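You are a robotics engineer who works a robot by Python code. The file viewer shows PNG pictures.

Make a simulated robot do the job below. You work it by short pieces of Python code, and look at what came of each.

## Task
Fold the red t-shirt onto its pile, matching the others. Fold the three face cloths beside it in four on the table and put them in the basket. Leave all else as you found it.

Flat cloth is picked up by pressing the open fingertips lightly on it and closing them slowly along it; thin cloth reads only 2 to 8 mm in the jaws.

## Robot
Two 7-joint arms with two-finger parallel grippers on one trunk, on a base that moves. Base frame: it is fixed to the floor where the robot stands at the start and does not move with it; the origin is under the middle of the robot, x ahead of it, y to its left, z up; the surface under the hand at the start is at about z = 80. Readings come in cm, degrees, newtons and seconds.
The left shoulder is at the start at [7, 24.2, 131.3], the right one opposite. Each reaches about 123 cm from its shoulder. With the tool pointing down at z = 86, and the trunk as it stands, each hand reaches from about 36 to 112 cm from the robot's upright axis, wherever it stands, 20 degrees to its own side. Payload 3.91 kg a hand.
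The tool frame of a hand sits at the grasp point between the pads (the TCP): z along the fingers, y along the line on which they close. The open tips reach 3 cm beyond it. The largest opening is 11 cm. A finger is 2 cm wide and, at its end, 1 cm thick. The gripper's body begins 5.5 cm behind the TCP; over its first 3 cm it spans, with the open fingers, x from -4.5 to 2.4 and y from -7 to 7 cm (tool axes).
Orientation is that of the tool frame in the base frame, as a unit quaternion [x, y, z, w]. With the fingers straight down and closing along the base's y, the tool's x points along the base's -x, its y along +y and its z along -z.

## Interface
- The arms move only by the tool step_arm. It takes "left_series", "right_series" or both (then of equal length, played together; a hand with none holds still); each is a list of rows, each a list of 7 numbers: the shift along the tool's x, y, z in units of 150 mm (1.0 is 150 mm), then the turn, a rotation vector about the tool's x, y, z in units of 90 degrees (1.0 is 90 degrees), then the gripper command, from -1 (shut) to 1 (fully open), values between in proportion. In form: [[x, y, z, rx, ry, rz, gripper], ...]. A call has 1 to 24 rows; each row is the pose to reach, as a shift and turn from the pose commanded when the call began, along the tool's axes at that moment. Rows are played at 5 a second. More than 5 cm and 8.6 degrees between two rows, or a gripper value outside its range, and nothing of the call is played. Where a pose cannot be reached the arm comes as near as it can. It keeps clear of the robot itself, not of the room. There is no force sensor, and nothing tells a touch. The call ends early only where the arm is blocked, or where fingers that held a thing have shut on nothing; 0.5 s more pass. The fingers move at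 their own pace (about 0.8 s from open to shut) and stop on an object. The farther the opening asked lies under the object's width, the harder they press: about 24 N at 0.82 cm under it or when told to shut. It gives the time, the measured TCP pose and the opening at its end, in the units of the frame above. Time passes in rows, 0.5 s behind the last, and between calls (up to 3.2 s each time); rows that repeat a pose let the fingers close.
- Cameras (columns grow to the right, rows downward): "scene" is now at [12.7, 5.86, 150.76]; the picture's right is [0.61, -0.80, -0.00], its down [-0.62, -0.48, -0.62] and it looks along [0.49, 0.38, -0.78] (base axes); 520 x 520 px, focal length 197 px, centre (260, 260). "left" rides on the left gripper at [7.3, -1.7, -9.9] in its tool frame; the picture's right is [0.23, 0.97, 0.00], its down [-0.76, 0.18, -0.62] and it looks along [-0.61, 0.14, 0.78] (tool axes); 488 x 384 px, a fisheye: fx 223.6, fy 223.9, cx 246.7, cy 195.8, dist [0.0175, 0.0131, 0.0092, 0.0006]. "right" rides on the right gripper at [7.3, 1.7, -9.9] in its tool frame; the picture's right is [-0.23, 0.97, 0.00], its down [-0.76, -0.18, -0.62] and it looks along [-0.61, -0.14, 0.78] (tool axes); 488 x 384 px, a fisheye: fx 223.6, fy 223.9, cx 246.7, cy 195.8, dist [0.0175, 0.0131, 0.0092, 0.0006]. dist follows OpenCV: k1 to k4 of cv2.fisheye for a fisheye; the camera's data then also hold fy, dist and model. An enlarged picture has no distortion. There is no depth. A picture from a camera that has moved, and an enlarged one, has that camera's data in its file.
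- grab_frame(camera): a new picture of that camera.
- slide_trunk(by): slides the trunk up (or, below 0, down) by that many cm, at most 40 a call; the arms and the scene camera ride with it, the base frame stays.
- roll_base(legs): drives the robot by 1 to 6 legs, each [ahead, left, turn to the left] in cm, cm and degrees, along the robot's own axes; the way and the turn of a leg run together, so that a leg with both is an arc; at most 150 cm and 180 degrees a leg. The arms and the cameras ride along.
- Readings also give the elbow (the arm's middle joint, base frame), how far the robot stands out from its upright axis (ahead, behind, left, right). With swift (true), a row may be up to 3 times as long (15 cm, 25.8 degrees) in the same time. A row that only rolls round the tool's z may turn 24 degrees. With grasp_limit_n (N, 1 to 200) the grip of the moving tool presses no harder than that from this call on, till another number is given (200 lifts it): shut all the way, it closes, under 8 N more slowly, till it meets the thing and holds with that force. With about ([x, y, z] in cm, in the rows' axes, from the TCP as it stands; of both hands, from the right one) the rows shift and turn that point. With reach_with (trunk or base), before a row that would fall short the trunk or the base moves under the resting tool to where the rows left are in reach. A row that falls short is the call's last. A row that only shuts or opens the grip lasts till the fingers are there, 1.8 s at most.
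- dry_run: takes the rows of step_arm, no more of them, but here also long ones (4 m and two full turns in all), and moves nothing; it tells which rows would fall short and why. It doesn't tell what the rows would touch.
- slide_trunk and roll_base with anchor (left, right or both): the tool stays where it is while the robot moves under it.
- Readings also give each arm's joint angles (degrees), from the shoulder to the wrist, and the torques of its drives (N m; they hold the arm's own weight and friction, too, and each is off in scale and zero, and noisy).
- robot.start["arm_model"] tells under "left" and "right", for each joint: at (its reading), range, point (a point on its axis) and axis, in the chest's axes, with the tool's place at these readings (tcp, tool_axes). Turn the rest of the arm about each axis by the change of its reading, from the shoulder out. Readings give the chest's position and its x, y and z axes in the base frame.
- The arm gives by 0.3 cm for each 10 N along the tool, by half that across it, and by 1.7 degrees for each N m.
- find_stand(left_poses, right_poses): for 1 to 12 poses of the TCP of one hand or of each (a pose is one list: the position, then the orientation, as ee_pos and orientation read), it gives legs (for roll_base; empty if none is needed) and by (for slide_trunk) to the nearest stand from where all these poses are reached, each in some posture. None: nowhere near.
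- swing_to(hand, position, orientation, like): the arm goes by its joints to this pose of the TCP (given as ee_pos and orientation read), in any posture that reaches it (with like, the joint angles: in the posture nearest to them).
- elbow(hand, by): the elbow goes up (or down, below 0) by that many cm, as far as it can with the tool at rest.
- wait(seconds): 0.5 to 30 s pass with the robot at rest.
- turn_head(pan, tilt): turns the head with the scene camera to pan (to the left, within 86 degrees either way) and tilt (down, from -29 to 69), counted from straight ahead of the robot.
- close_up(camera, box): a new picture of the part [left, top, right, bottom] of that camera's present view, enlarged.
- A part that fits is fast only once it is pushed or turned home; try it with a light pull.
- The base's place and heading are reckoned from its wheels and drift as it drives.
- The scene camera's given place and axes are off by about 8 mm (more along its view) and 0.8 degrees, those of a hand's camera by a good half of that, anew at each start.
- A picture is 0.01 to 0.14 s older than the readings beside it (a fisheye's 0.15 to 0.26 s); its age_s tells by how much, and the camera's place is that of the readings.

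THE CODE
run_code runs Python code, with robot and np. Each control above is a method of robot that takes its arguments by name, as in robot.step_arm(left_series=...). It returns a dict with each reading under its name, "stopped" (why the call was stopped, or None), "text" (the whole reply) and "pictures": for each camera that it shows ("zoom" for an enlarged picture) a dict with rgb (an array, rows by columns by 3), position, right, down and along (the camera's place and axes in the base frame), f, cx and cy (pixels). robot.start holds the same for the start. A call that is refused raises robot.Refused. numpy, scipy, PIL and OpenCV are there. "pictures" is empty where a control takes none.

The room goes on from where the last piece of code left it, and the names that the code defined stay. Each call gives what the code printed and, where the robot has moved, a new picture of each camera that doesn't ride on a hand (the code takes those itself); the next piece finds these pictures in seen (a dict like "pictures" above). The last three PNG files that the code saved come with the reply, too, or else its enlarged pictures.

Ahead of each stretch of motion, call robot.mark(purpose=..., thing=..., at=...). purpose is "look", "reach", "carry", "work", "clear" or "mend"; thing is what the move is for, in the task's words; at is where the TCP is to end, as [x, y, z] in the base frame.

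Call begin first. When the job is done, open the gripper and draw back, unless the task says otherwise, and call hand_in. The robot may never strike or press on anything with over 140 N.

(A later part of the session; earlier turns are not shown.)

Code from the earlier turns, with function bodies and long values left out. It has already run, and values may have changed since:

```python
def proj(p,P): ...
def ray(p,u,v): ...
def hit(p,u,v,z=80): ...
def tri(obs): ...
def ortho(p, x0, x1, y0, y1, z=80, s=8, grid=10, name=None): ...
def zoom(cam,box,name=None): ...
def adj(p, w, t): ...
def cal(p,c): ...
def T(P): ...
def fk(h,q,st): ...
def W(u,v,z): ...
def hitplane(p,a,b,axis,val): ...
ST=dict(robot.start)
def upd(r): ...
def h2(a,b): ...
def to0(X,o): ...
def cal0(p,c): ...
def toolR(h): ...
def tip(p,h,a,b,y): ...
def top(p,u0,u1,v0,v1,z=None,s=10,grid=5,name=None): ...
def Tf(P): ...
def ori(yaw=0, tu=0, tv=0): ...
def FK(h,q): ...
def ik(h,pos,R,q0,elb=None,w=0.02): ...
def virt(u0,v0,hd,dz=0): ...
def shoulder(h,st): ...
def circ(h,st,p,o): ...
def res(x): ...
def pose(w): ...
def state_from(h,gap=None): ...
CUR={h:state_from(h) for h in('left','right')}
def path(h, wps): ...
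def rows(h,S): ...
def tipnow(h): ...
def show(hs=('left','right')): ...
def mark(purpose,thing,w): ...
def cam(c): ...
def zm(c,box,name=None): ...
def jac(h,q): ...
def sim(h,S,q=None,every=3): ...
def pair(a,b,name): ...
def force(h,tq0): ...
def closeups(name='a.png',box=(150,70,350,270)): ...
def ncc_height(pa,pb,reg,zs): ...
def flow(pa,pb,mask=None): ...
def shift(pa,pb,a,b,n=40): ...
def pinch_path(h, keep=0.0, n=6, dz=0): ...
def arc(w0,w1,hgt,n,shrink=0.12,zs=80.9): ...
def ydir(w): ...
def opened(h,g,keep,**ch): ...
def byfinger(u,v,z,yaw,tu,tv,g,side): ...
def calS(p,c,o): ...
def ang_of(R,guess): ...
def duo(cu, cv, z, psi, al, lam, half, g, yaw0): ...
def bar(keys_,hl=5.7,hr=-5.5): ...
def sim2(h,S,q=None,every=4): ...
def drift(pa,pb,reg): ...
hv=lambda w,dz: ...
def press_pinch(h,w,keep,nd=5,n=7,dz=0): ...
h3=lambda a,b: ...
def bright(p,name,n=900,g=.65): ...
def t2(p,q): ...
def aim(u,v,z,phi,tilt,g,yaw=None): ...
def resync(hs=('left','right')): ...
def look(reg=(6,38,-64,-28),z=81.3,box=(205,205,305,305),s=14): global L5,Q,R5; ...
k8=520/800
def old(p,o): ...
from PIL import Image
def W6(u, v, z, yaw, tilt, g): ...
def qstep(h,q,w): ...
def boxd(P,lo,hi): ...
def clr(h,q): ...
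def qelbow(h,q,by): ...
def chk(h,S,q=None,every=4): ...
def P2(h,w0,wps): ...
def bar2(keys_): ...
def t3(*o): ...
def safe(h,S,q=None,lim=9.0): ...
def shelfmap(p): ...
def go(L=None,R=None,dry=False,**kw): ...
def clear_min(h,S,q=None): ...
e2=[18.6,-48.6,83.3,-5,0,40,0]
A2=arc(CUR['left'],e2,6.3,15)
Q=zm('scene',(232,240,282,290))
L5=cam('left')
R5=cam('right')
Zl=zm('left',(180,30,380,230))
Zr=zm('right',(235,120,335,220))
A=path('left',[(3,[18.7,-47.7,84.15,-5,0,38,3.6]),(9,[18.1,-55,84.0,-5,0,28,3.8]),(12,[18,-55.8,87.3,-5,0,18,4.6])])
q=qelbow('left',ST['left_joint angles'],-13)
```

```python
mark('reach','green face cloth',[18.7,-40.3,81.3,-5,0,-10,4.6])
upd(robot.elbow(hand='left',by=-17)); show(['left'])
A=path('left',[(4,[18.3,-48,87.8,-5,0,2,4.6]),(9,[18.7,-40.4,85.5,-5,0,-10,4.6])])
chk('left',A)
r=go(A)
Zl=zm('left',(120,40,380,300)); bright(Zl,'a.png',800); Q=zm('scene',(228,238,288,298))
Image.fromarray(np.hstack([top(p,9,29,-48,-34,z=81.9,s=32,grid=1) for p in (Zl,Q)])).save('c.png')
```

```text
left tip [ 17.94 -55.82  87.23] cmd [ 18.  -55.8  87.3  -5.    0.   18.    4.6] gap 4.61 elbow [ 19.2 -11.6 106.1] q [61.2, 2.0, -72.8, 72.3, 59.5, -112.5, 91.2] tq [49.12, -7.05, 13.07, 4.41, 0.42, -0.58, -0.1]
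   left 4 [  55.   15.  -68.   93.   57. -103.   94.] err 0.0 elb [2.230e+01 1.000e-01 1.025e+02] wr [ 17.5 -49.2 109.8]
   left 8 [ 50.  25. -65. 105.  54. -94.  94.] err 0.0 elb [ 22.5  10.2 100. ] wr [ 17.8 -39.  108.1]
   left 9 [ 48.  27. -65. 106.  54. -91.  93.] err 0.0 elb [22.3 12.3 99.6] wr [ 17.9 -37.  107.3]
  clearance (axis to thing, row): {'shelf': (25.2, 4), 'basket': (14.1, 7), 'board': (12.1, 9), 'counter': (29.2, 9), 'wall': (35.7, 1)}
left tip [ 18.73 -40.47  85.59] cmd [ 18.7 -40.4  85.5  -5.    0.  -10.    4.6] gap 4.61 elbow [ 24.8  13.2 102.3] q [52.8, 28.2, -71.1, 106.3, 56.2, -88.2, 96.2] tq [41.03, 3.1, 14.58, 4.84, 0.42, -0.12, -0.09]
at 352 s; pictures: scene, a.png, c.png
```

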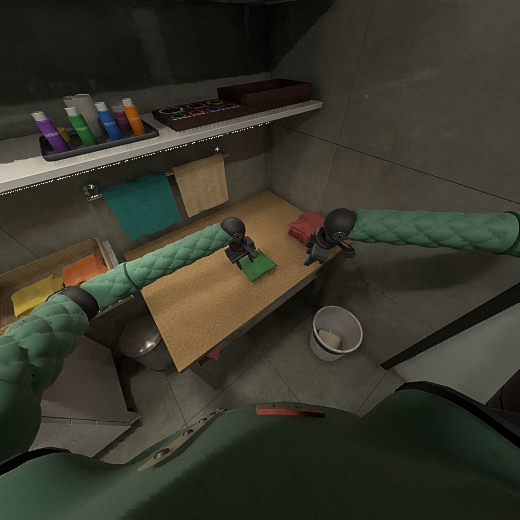

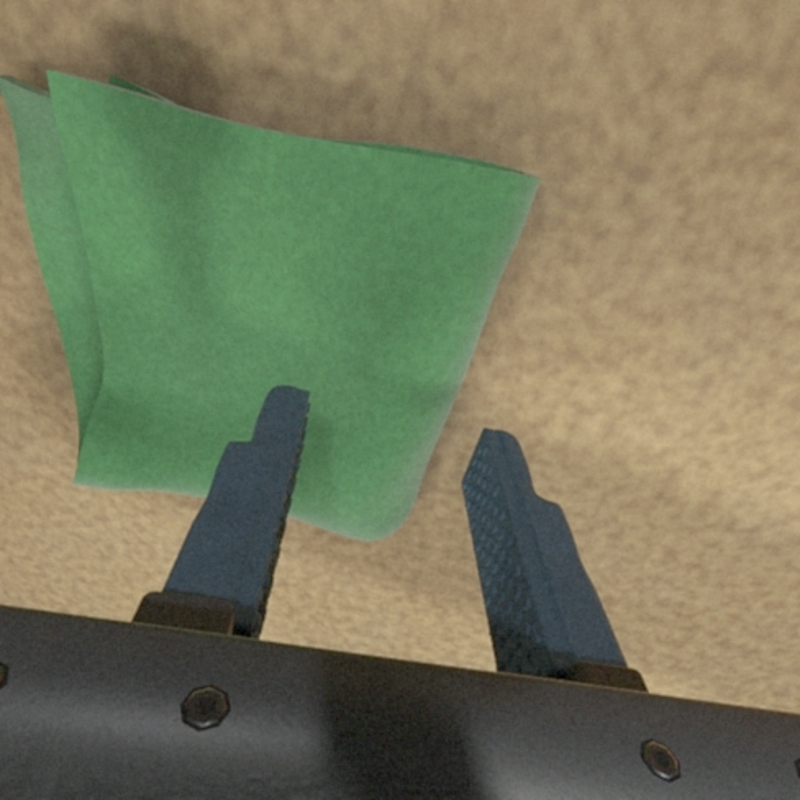

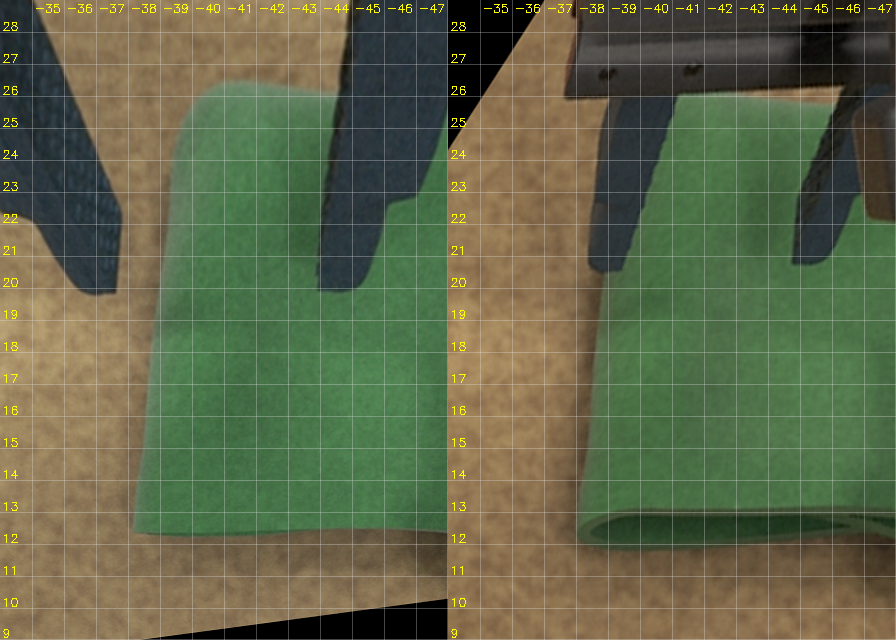

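```python
w=[18.3,-40.65,81.3,-5,0,-10,4.9]
r=go(press_pinch('left',w,-1,nd=5,dz=-0.15))
Zl=zm('left',(130,50,370,290)); bright(Zl,'a.png',700); Q=zm('scene',(228,238,288,298)); bright(Q,'b.png',700)
wps=[(5,[19,-40,89,-4,0,-28,0]),(10,[25,-32,99,-3,0,-48,0]),(16,[40,-15,107,-2,0,-57,0]),(21,[47.5,2,108.3,-2,0,-60,0]),(26,[49.3,20,105.5,-2,0,-58,0])]
S=path('left',wps); print(rows('left',S)[1:])
for by in (-5,-7,-9):
    q=qelbow('left',ST['left_joint angles'],by); print(by,clear_min('left',S,q))
```

```text
left tip [ 18.11 -42.75  81.69] cmd [ 18.1  -42.86  81.54  -5.     0.   -10.     0.  ] gap 1.14 elbow [ 23.6  11.1 100.6] q [51.4, 25.4, -72.5, 101.9, 54.0, -85.7, 95.5] tq [38.62, 1.44, 12.75, 4.49, 0.37, 0.33, -0.06]
(np.float64(4.406364251624437), np.float64(4.559862597438024))
-5 {'shelf': 10.2, 'basket': 17.0, 'board': 12.0, 'counter': 11.6, 'wall': 57.0}
-7 {'shelf': 10.2, 'basket': 17.3, 'board': 13.1, 'counter': 9.7, 'wall': 57.0}
-9 {'shelf': 10.2, 'basket': 16.4, 'board': 14.7, 'counter': 7.9, 'wall': 57.0}
at 355 s; pictures: scene, a.png, b.png
```

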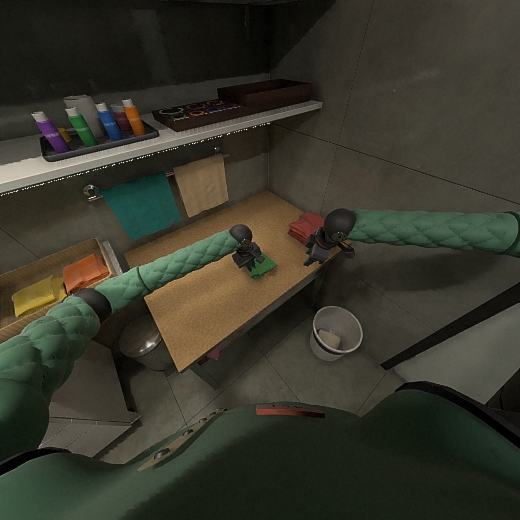

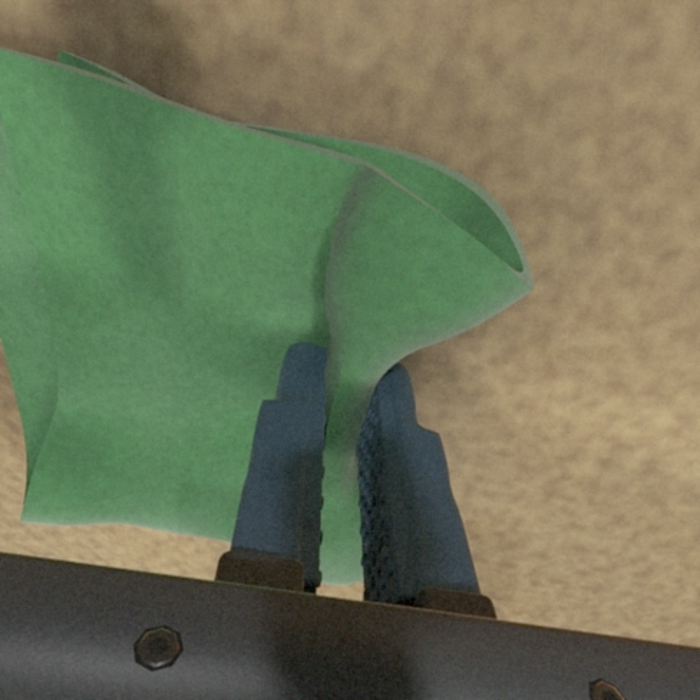

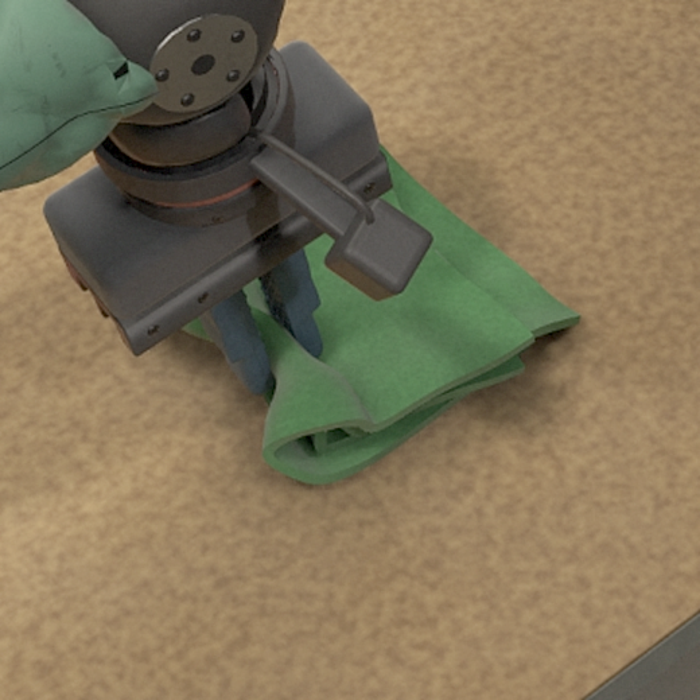

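```python
mark('carry','green face cloth',[49.3,30.7,95.3,-2,0,-22,0])
upd(robot.elbow(hand='left',by=-6)); show(['left'])
wps=[(5,[19,-40,89,-4,0,-28,0]),(10,[25,-32,99,-3,0,-48,0]),(16,[40,-15,107,-2,0,-57,0]),(21,[47.5,3,108.3,-2,0,-60,0]),(28,[49.3,25,106,-2,0,-60,0])]
S=path('left',wps); c=clear_min('left',S); print(c,rows('left',S)[1:]); assert c['shelf']>8.5 and c['basket']>8 and c['board']>8 and c['counter']>8.5, c
r=go(S[:10])
assert not r['stopped'] and ST['left_finger_gap']>0.6
Q=zm('scene',(195,215,275,295)); bright(Q,'c.png',600)
r=go(S[10:])
Lp=cam('left'); Image.fromarray(np.clip(255*(Lp['rgb']/255.)**.75,0,255).astype(np.uint8)).resize((976,768),Image.BICUBIC).save('a.png')
Bk3=zm('scene',[0,215,130,345]); bright(Bk3,'b.png',800)
```

```text
left tip [ 18.08 -42.79  81.71] cmd [ 18.1  -42.86  81.54  -5.     0.   -10.     0.  ] gap 1.14 elbow [19.8 10.8 95.7] q [44.3, 22.8, -63.3, 101.8, 48.6, -91.6, 90.8] tq [37.53, 0.11, 10.97, 5.99, 0.53, 0.15, -0.09]
{'shelf': 10.2, 'basket': 16.9, 'board': 12.0, 'counter': 11.7, 'wall': 57.0} (np.float64(4.3983252727467095), np.float64(4.559862597438024))
left tip [ 24.96 -32.08  99.15] cmd [ 25. -32.  99.  -3.   0. -48.   0.] gap 1.09 elbow [18.6 31.3 98.2] q [33.7, 42.6, -41.8, 121.7, 60.2, -62.9, 83.5] tq [32.27, 14.03, 12.86, 4.88, 0.43, 0.64, -0.08]
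left tip [ 49.47  24.99 106.29] cmd [ 49.3  25.  106.   -2.    0.  -60.    0. ] gap 1.09 elbow [  2.   60.  112.4] q [-21.2, 67.7, 29.5, 93.3, 125.0, -74.2, 16.5] tq [12.74, 43.04, 17.31, 1.69, 1.37, -0.09, -0.09]
at 366 s; pictures: scene, c.png, a.png, b.png
```

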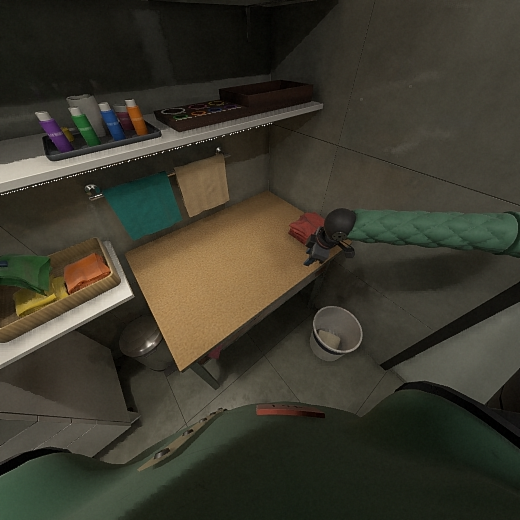

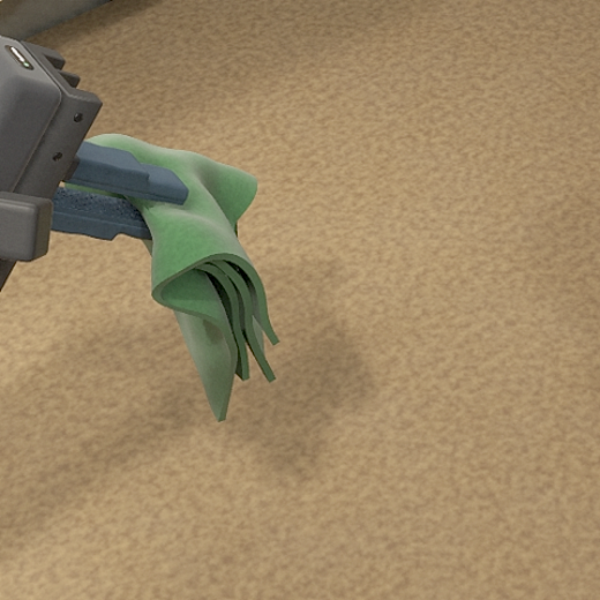

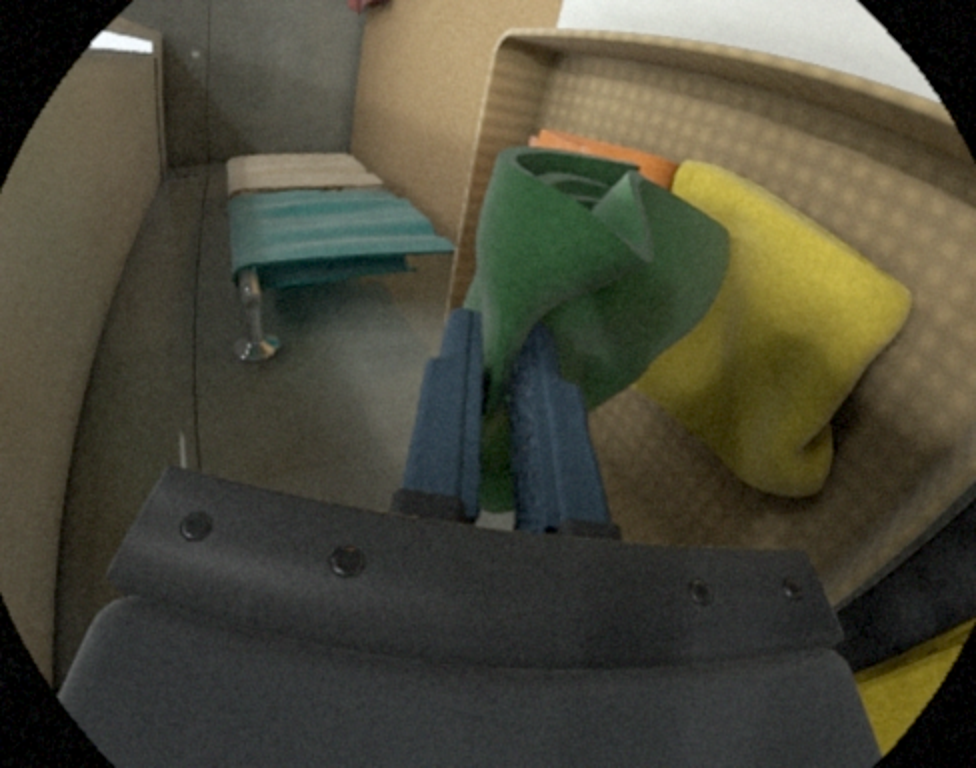

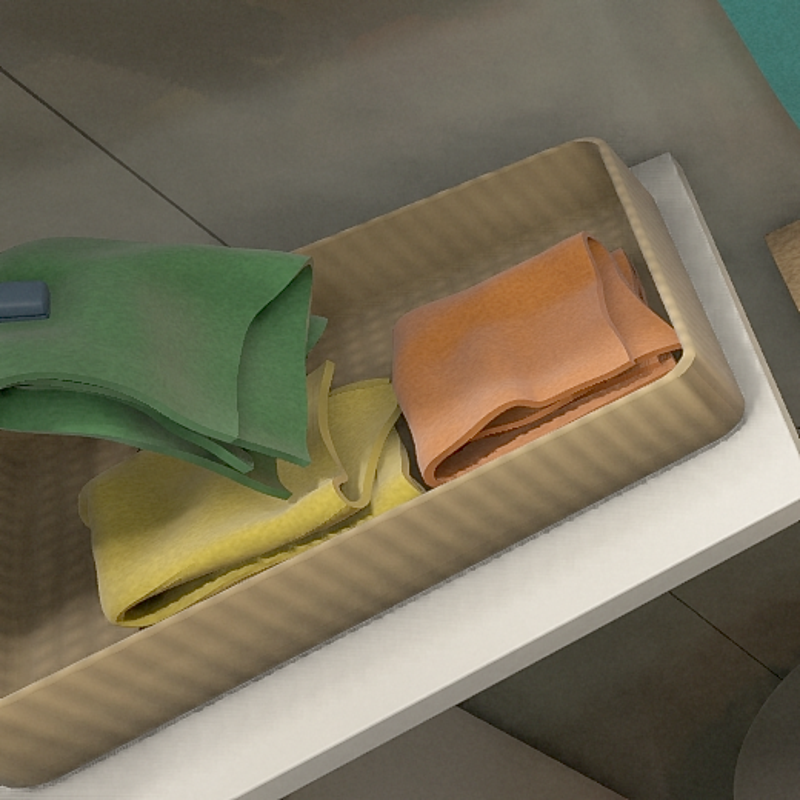

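```python
X,e=tri([(Lp,727/2,234/2),(Bk3,288*k8,495*k8)]); print('lowest corner',T(X),e)
Zl=zm('left',(210,40,400,230)); bright(Zl,'a.png',900,g=.55); Q2=zm('scene',(0,245,70,315)); bright(Q2,'b.png',900)
```

```text
lowest corner [45.4 24.  93.7] [array([-2. ,  0.5]), array([-0.9,  2.5])]
at 366 s; pictures: a.png, b.png
```

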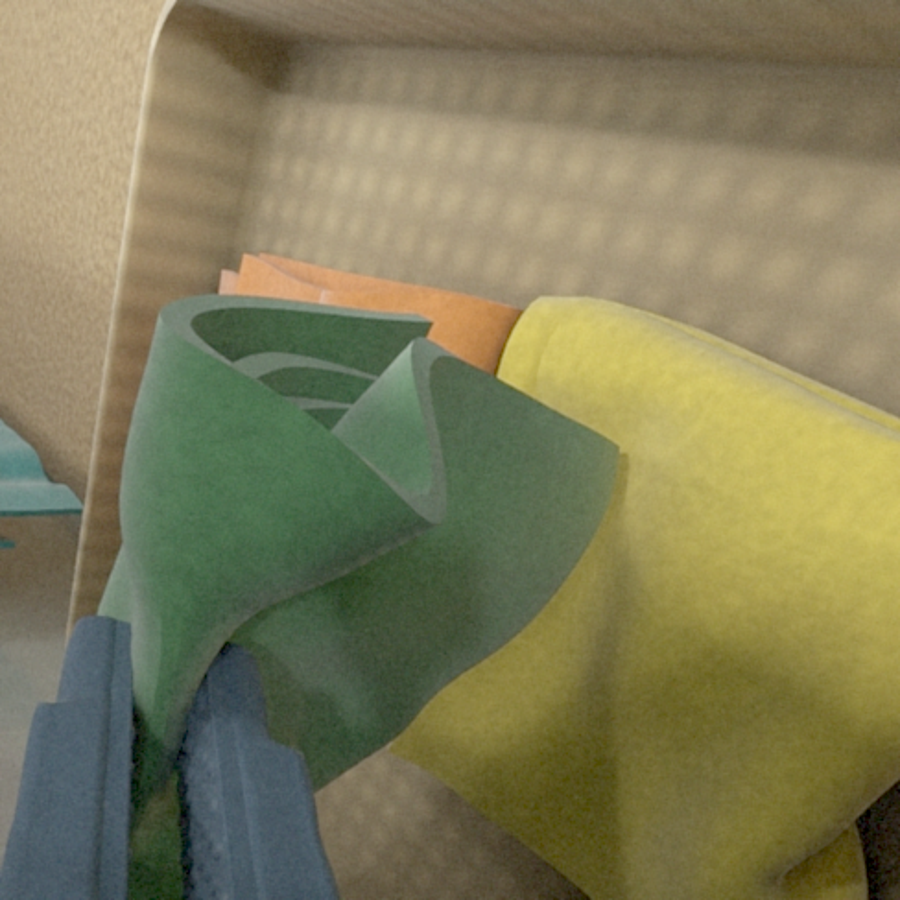

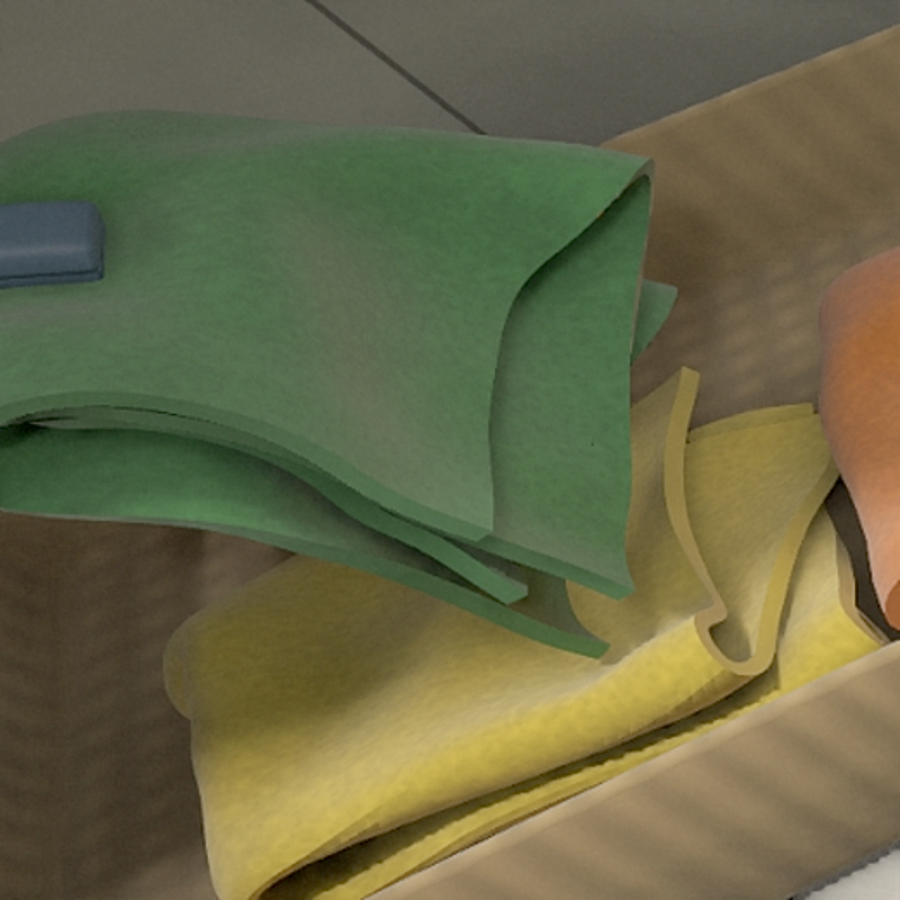

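```python
wps=[(2,[49.3,24.3,107.8,-2,0,-61,0]),(6,[49.5,17.5,107.3,-2,0,-62,0]),(8,[49.5,17.7,105.8,-2,0,-62,0]),(11,[49.5,22,104.4,-2,0,-61,0]),(14,[49.5,26,101.7,-2,0,-56,0]),(17,[49.5,29,98.3,-2,0,-46,0]),(22,[49.5,30.7,95.4,-2,0,-28,0])]
S=path('left',wps); c=clear_min('left',S); print(c,rows('left',S)[1:]); assert c['shelf']>8.5 and c['basket']>8
r=go(S[:14])
Lp=cam('left'); Image.fromarray(np.clip(255*(Lp['rgb']/255.)**.7,0,255).astype(np.uint8)).resize((976,768),Image.BICUBIC).save('a.png')
Bk3=zm('scene',[0,235,100,335]); bright(Bk3,'b.png',800)
```

```text
{'shelf': 11.4, 'basket': 18.2, 'board': 24.1, 'counter': 22.0, 'wall': 109.4} (np.float64(2.3012087164651813), np.float64(3.7305899893503693))
left tip [ 49.65  26.09 101.98] cmd [ 49.5  26.  101.7  -2.    0.  -56.    0. ] gap 1.09 elbow [  1.7  60.2 112.7] q [-22.3, 68.0, 26.9, 91.8, 122.6, -73.2, 14.2] tq [12.99, 43.16, 17.21, 1.85, 1.25, -0.04, -0.05]
at 369 s; pictures: scene, a.png, b.png
```

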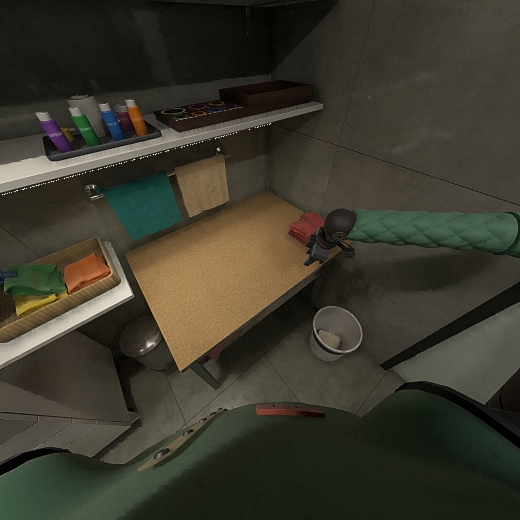

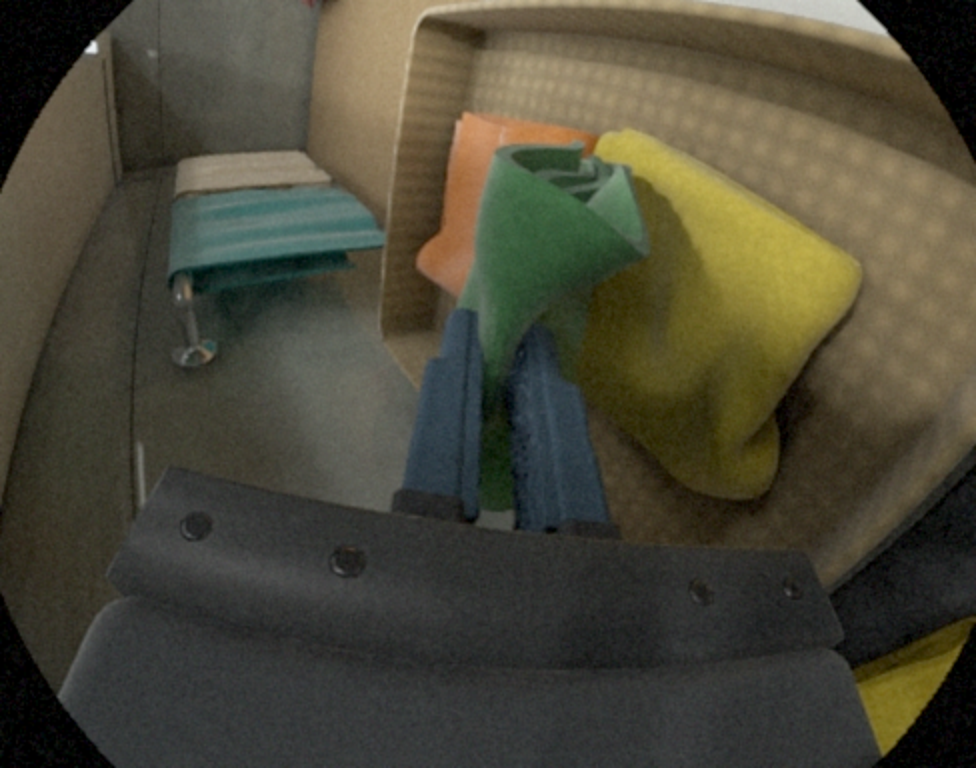

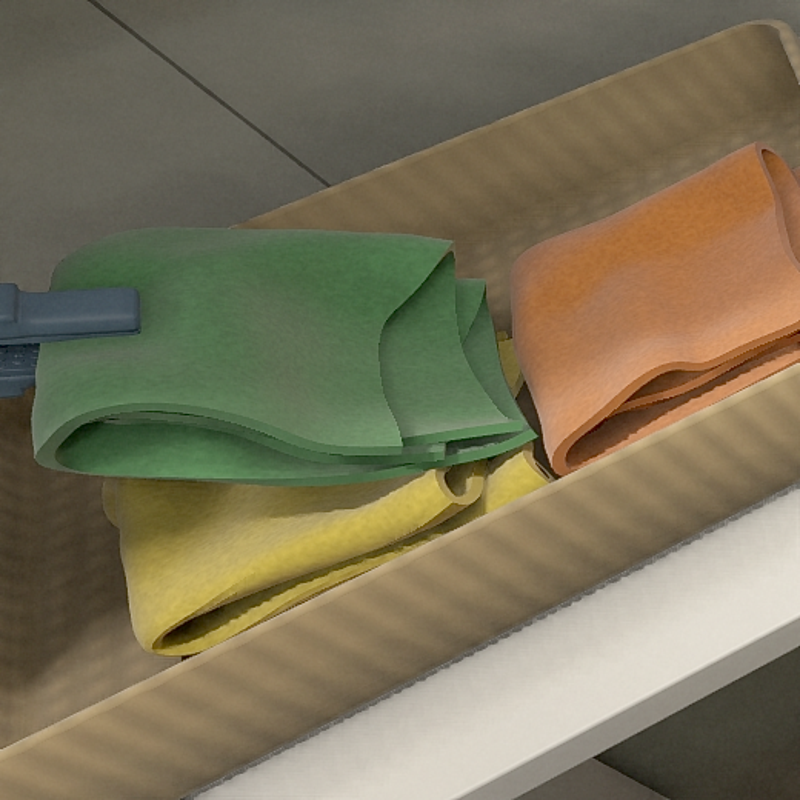

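```python
r=go(S[14:])
Lp=cam('left'); Image.fromarray(np.clip(255*(Lp['rgb']/255.)**.7,0,255).astype(np.uint8)).resize((976,768),Image.BICUBIC).save('a.png')
Bk3=zm('scene',[0,235,100,335]); bright(Bk3,'b.png',800)
```

```text
left tip [49.45 30.61 95.78] cmd [ 49.5  30.7  95.4  -2.    0.  -28.    0. ] gap 1.09 elbow [  3.5  61.6 119.9] q [-32.4, 76.3, 27.6, 94.3, 103.3, -72.5, 22.0] tq [13.52, 39.85, 17.8, -0.67, 0.77, -0.33, -0.17]
at 372 s; pictures: scene, a.png, b.png
```

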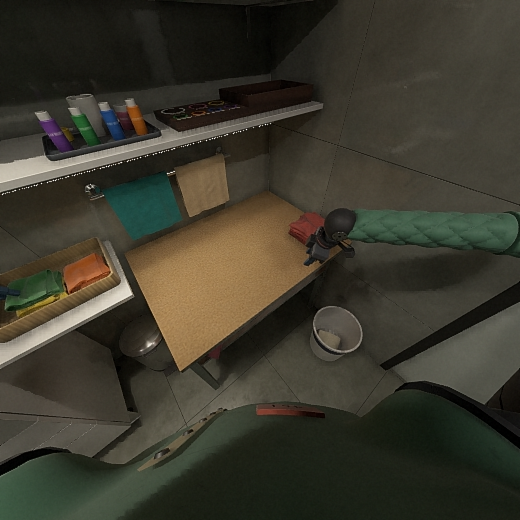

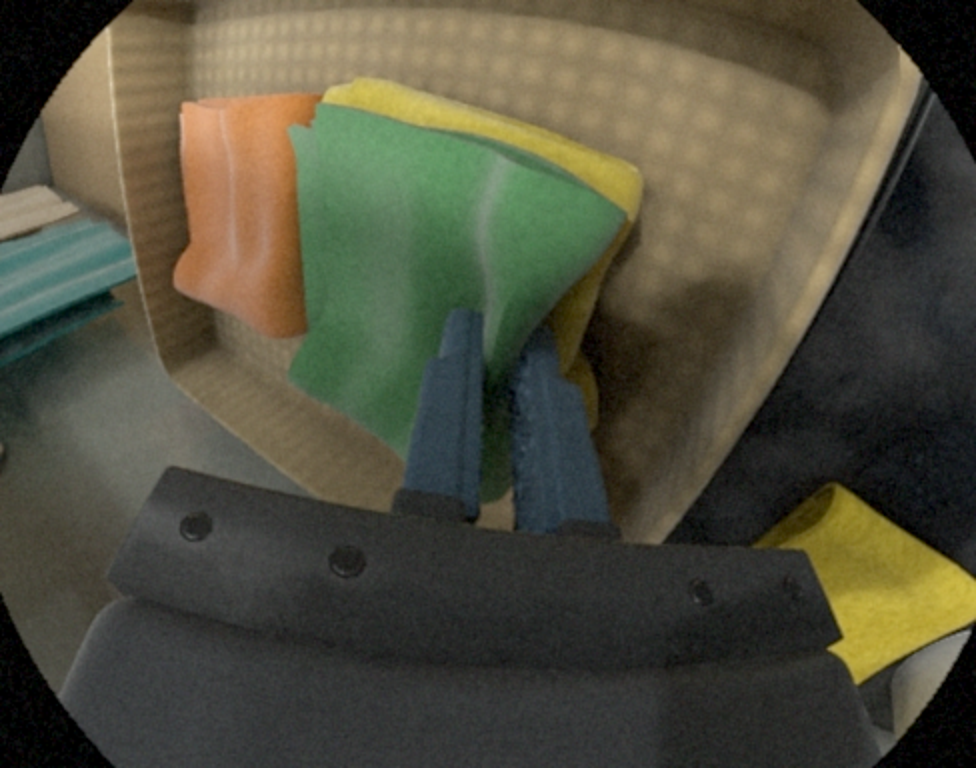

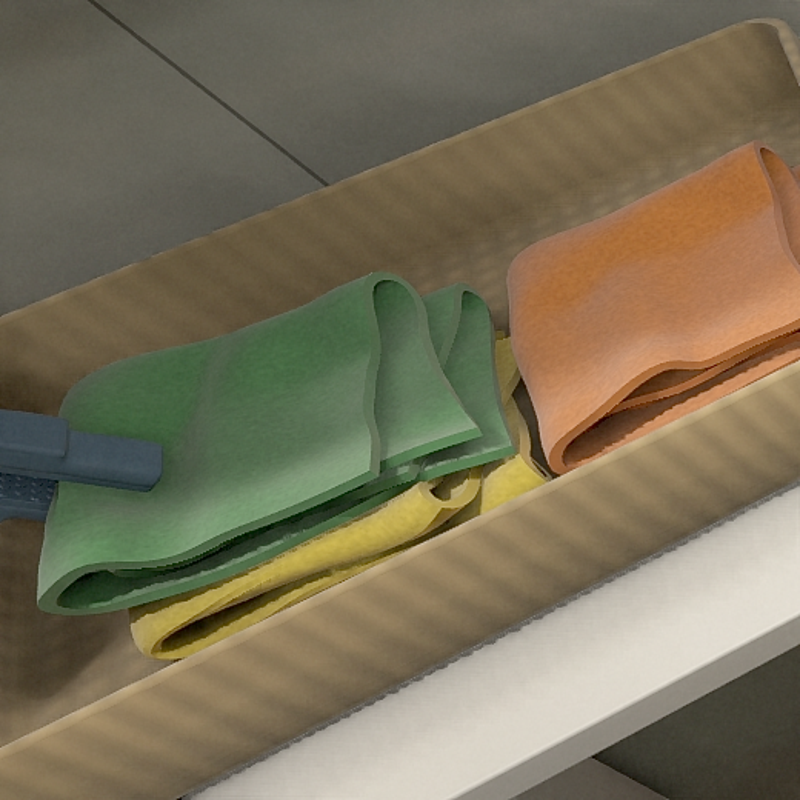

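```python
Zl=zm('left',(110,20,300,210)); bright(Zl,'a.png',900,g=.55); Q2=zm('scene',(30,255,80,305)); bright(Q2,'b.png',900)
Image.fromarray(np.hstack([top(p,40,62,14,38,z=zz,s=20,grid=2) for p,zz in ((Lp,95),(Bk3,95),(Bk3,93.7))])).save('c.png')
```

```text
at 372 s; pictures: a.png, b.png, c.png
```

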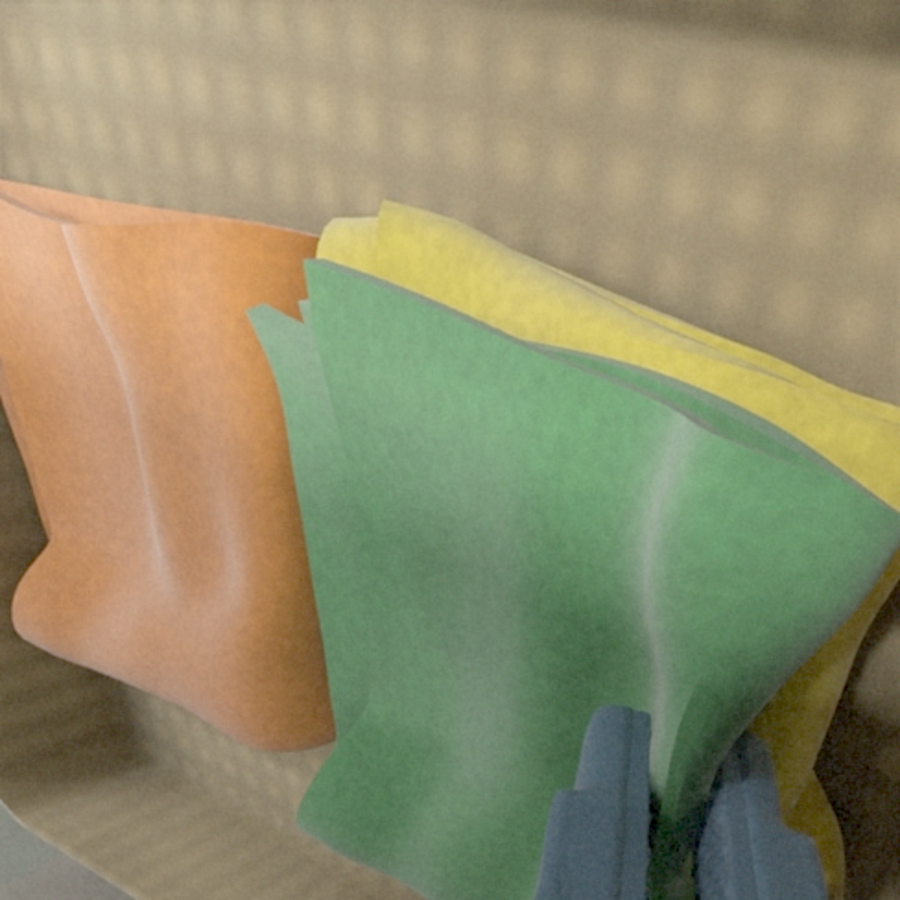

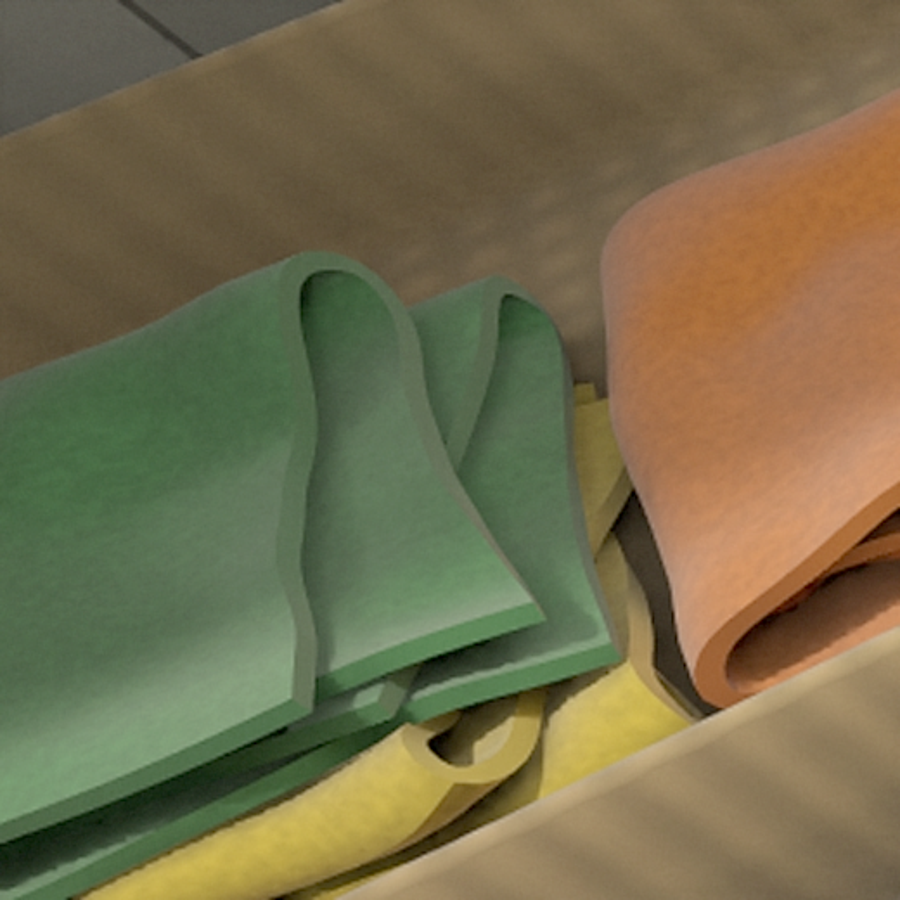

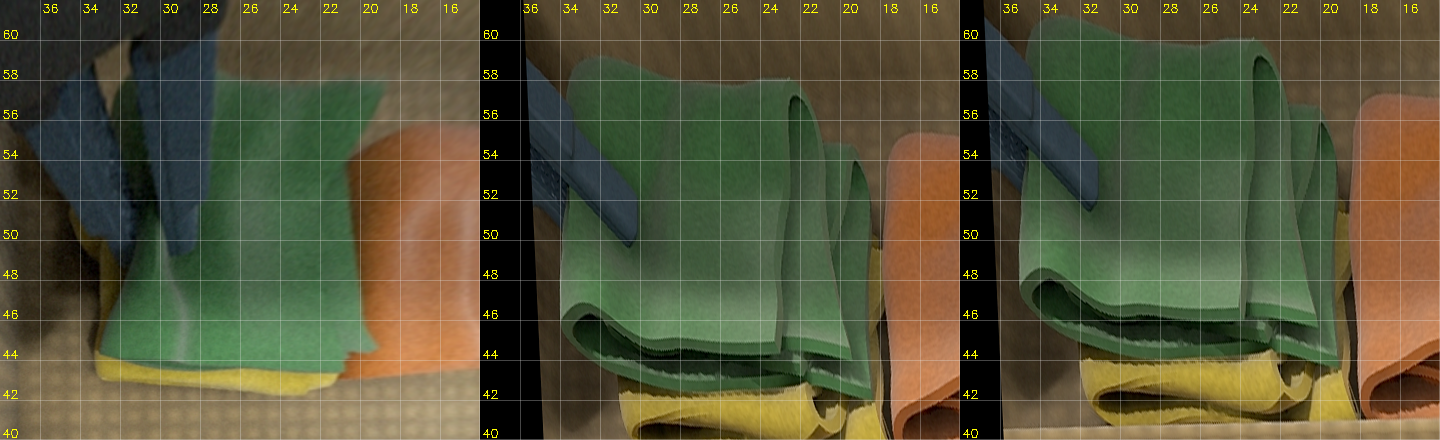

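```python
mark('clear','green face cloth',[38,31,102.5,-2,0,-32,5])
S=path('left',[(3,[49.5,31.0,95.6,-2,0,-27,3.5]),(7,[49.5,32.8,99,-2,0,-27,3.8]),(10,[48,32.5,102,-2,0,-30,4.5])])
c=clear_min('left',S); print(c); assert c['shelf']>7.5
r=go(S)
Lp=cam('left'); Image.fromarray(np.clip(255*(Lp['rgb']/255.)**.75,0,255).astype(np.uint8)).resize((976,768),Image.BICUBIC).save('a.png')
Bk3=zm('scene',[0,225,125,350]); bright(Bk3,'b.png',900)
Image.fromarray(np.hstack([top(Lp,36,66,2,40,z=94.5,s=18,grid=2),top(Bk3,36,66,2,40,z=94.5,s=18,grid=2)])).save('c.png')
```

```text
{'shelf': 9.2, 'basket': 18.4, 'board': 24.9, 'counter': 24.7, 'wall': 109.3}
left tip [ 47.98  32.37 102.43] cmd [ 48.   32.5 102.   -2.    0.  -30.    4.5] gap 4.51 elbow [  1.2  62.2 117.5] q [-33.3, 72.1, 38.7, 96.8, 102.1, -81.9, 23.6] tq [12.1, 39.36, 17.03, 0.03, 0.94, -0.13, -0.18]
at 375 s; pictures: scene, a.png, b.png, c.png
```

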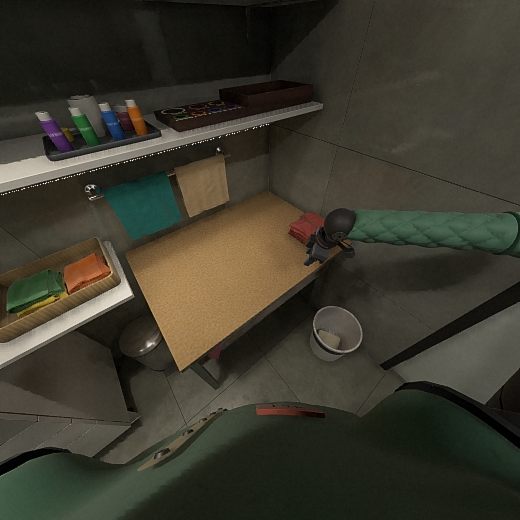

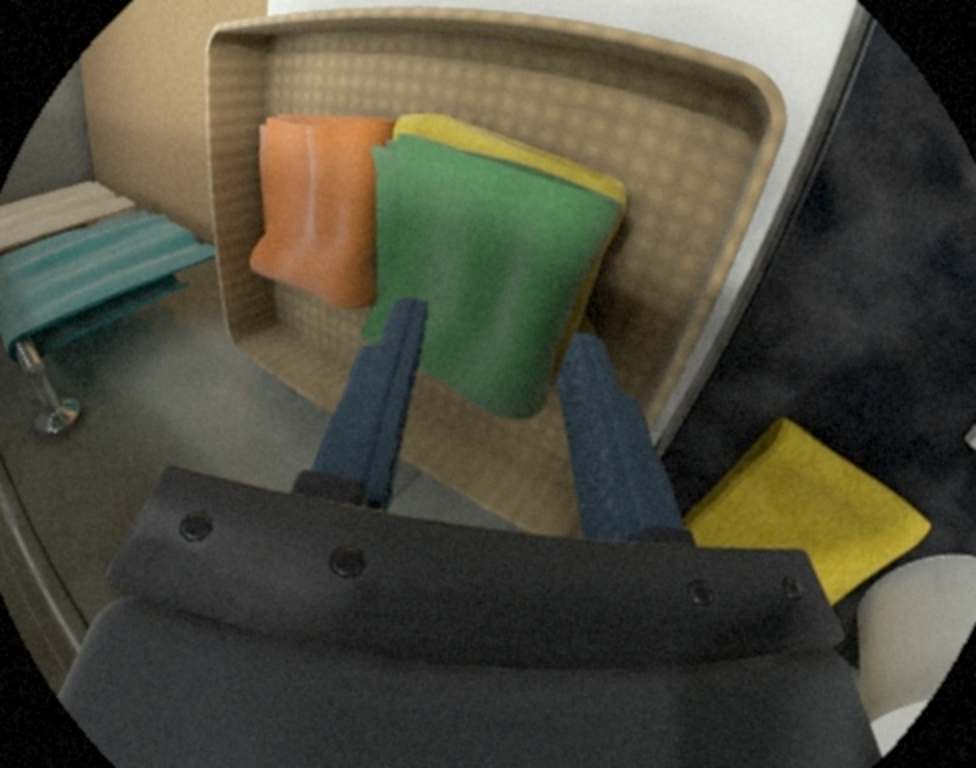

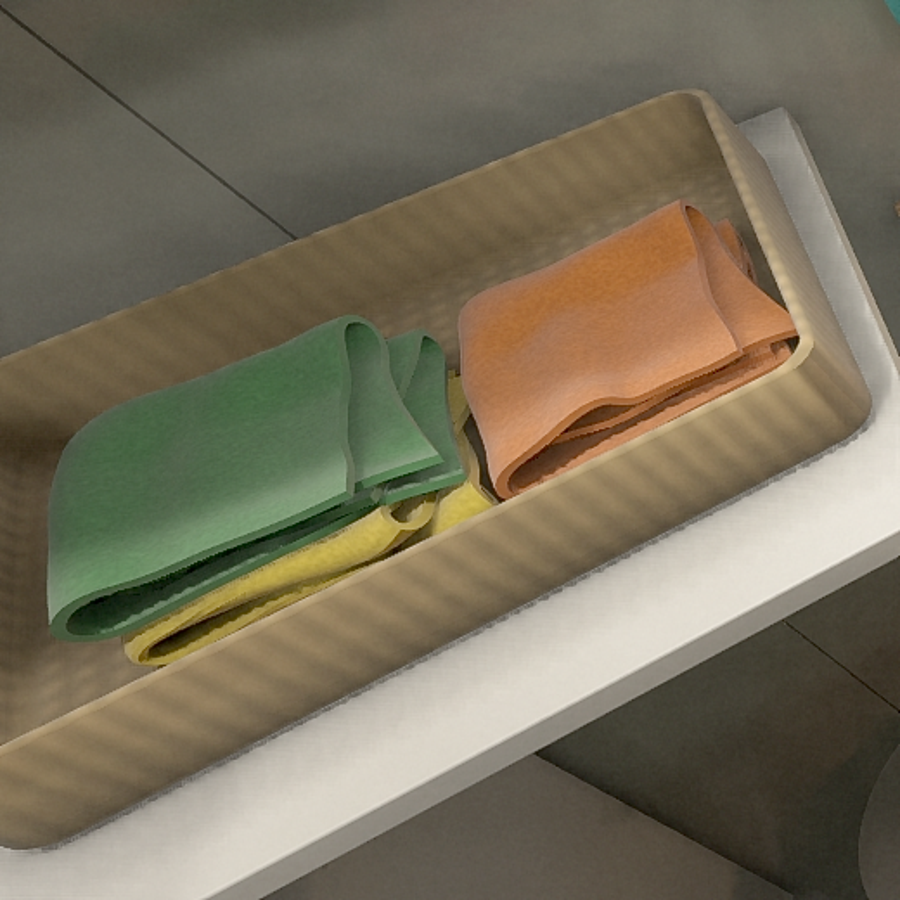

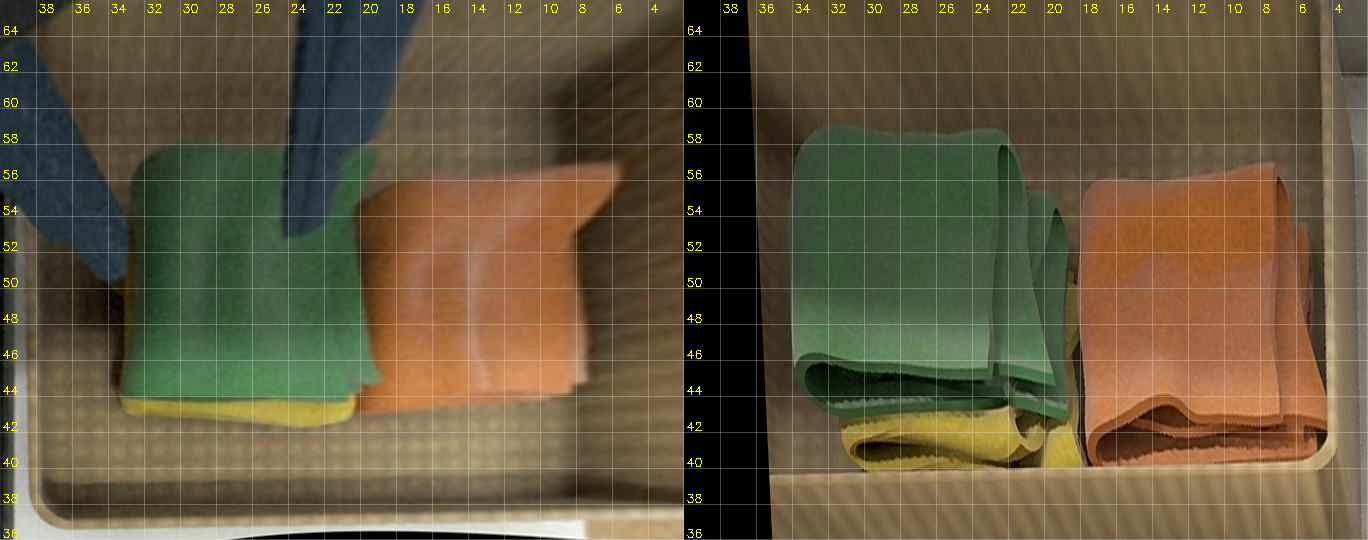

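```python
A=path('left',[(4,[38,30,103,-2,2,-33,7]),(11,[20,18,104,-2,8,-30,9])])
B=path('right',[(8,[-8,-50,101,35,25,0,9])])
cL=clear_min('left',A); cR=clear_min('right',B); print(cL,cR,rows('left',A)[1:]); chk('left',A)
assert cL['shelf']>8 and cL['counter']>9 and cR['wall']>12
mark('clear','green face cloth',A[-1])
r=go(A,B)
Sf=cam('scene'); Image.fromarray(np.clip(255*(Sf['rgb']/255.)**.75,0,255).astype(np.uint8)).resize((1040,1040),Image.LANCZOS).save('a.png')
Pq=zm('scene',(280,198,350,268)); bright(Pq,'b.png',800)
Rf=cam('right'); Lf=cam('left'); pair(Lf,Rf,'c.png')
```

```text
{'shelf': 8.1, 'basket': 24.6, 'board': 29.9, 'counter': 22.7, 'wall': 109.3} {'shelf': 44.4, 'basket': 77.1, 'board': 74.4, 'counter': 94.5, 'wall': 14.5} (np.float64(3.5520428101723067), np.float64(1.4612291852017971))
   left 4 [-38.  60.  49. 111.  98. -85.  30.] err 0.0 elb [ -7.6  62.6 110.9] wr [ 36.5  41.6 121.7]
   left 8 [-42.  53.  53. 128.  93. -84.  39.] err 0.0 elb [-14.4  62.5 107.4] wr [ 25.2  35.8 122.4]
   left 11 [-44.  50.  51. 142.  85. -82.  49.] err 0.0 elb [-16.7  62.4 106.7] wr [ 16.3  28.5 123. ]
  clearance (axis to thing, row): {'shelf': (8.1, 5), 'basket': (24.6, 3), 'board': (29.9, 3), 'counter': (22.7, 6), 'wall': (109.3, 1)}
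left tip [ 27.69  24.27 104.14] cmd [ 20.  18. 104.  -2.   8. -30.   9.] gap 8.42 elbow [-13.8  62.9 107.6] q [-42.7, 53.2, 52.8, 128.6, 92.3, -83.9, 39.1] tq [0.6, 27.96, 13.07, 1.19, 0.71, 0.18, -0.08]
right tip [ -7.55 -50.67 100.34] cmd [ -8. -50. 101.  35.  25.   0.   9.] gap 9.01 elbow [-57.2 -79.6 125. ] q [70.5, 73.7, -86.9, 144.2, 57.0, -66.8, 9.0] tq [25.98, 10.88, 11.57, 2.06, 0.44, 0.83, 0.17]
at 377 s; pictures: scene, a.png, b.png, c.png
```

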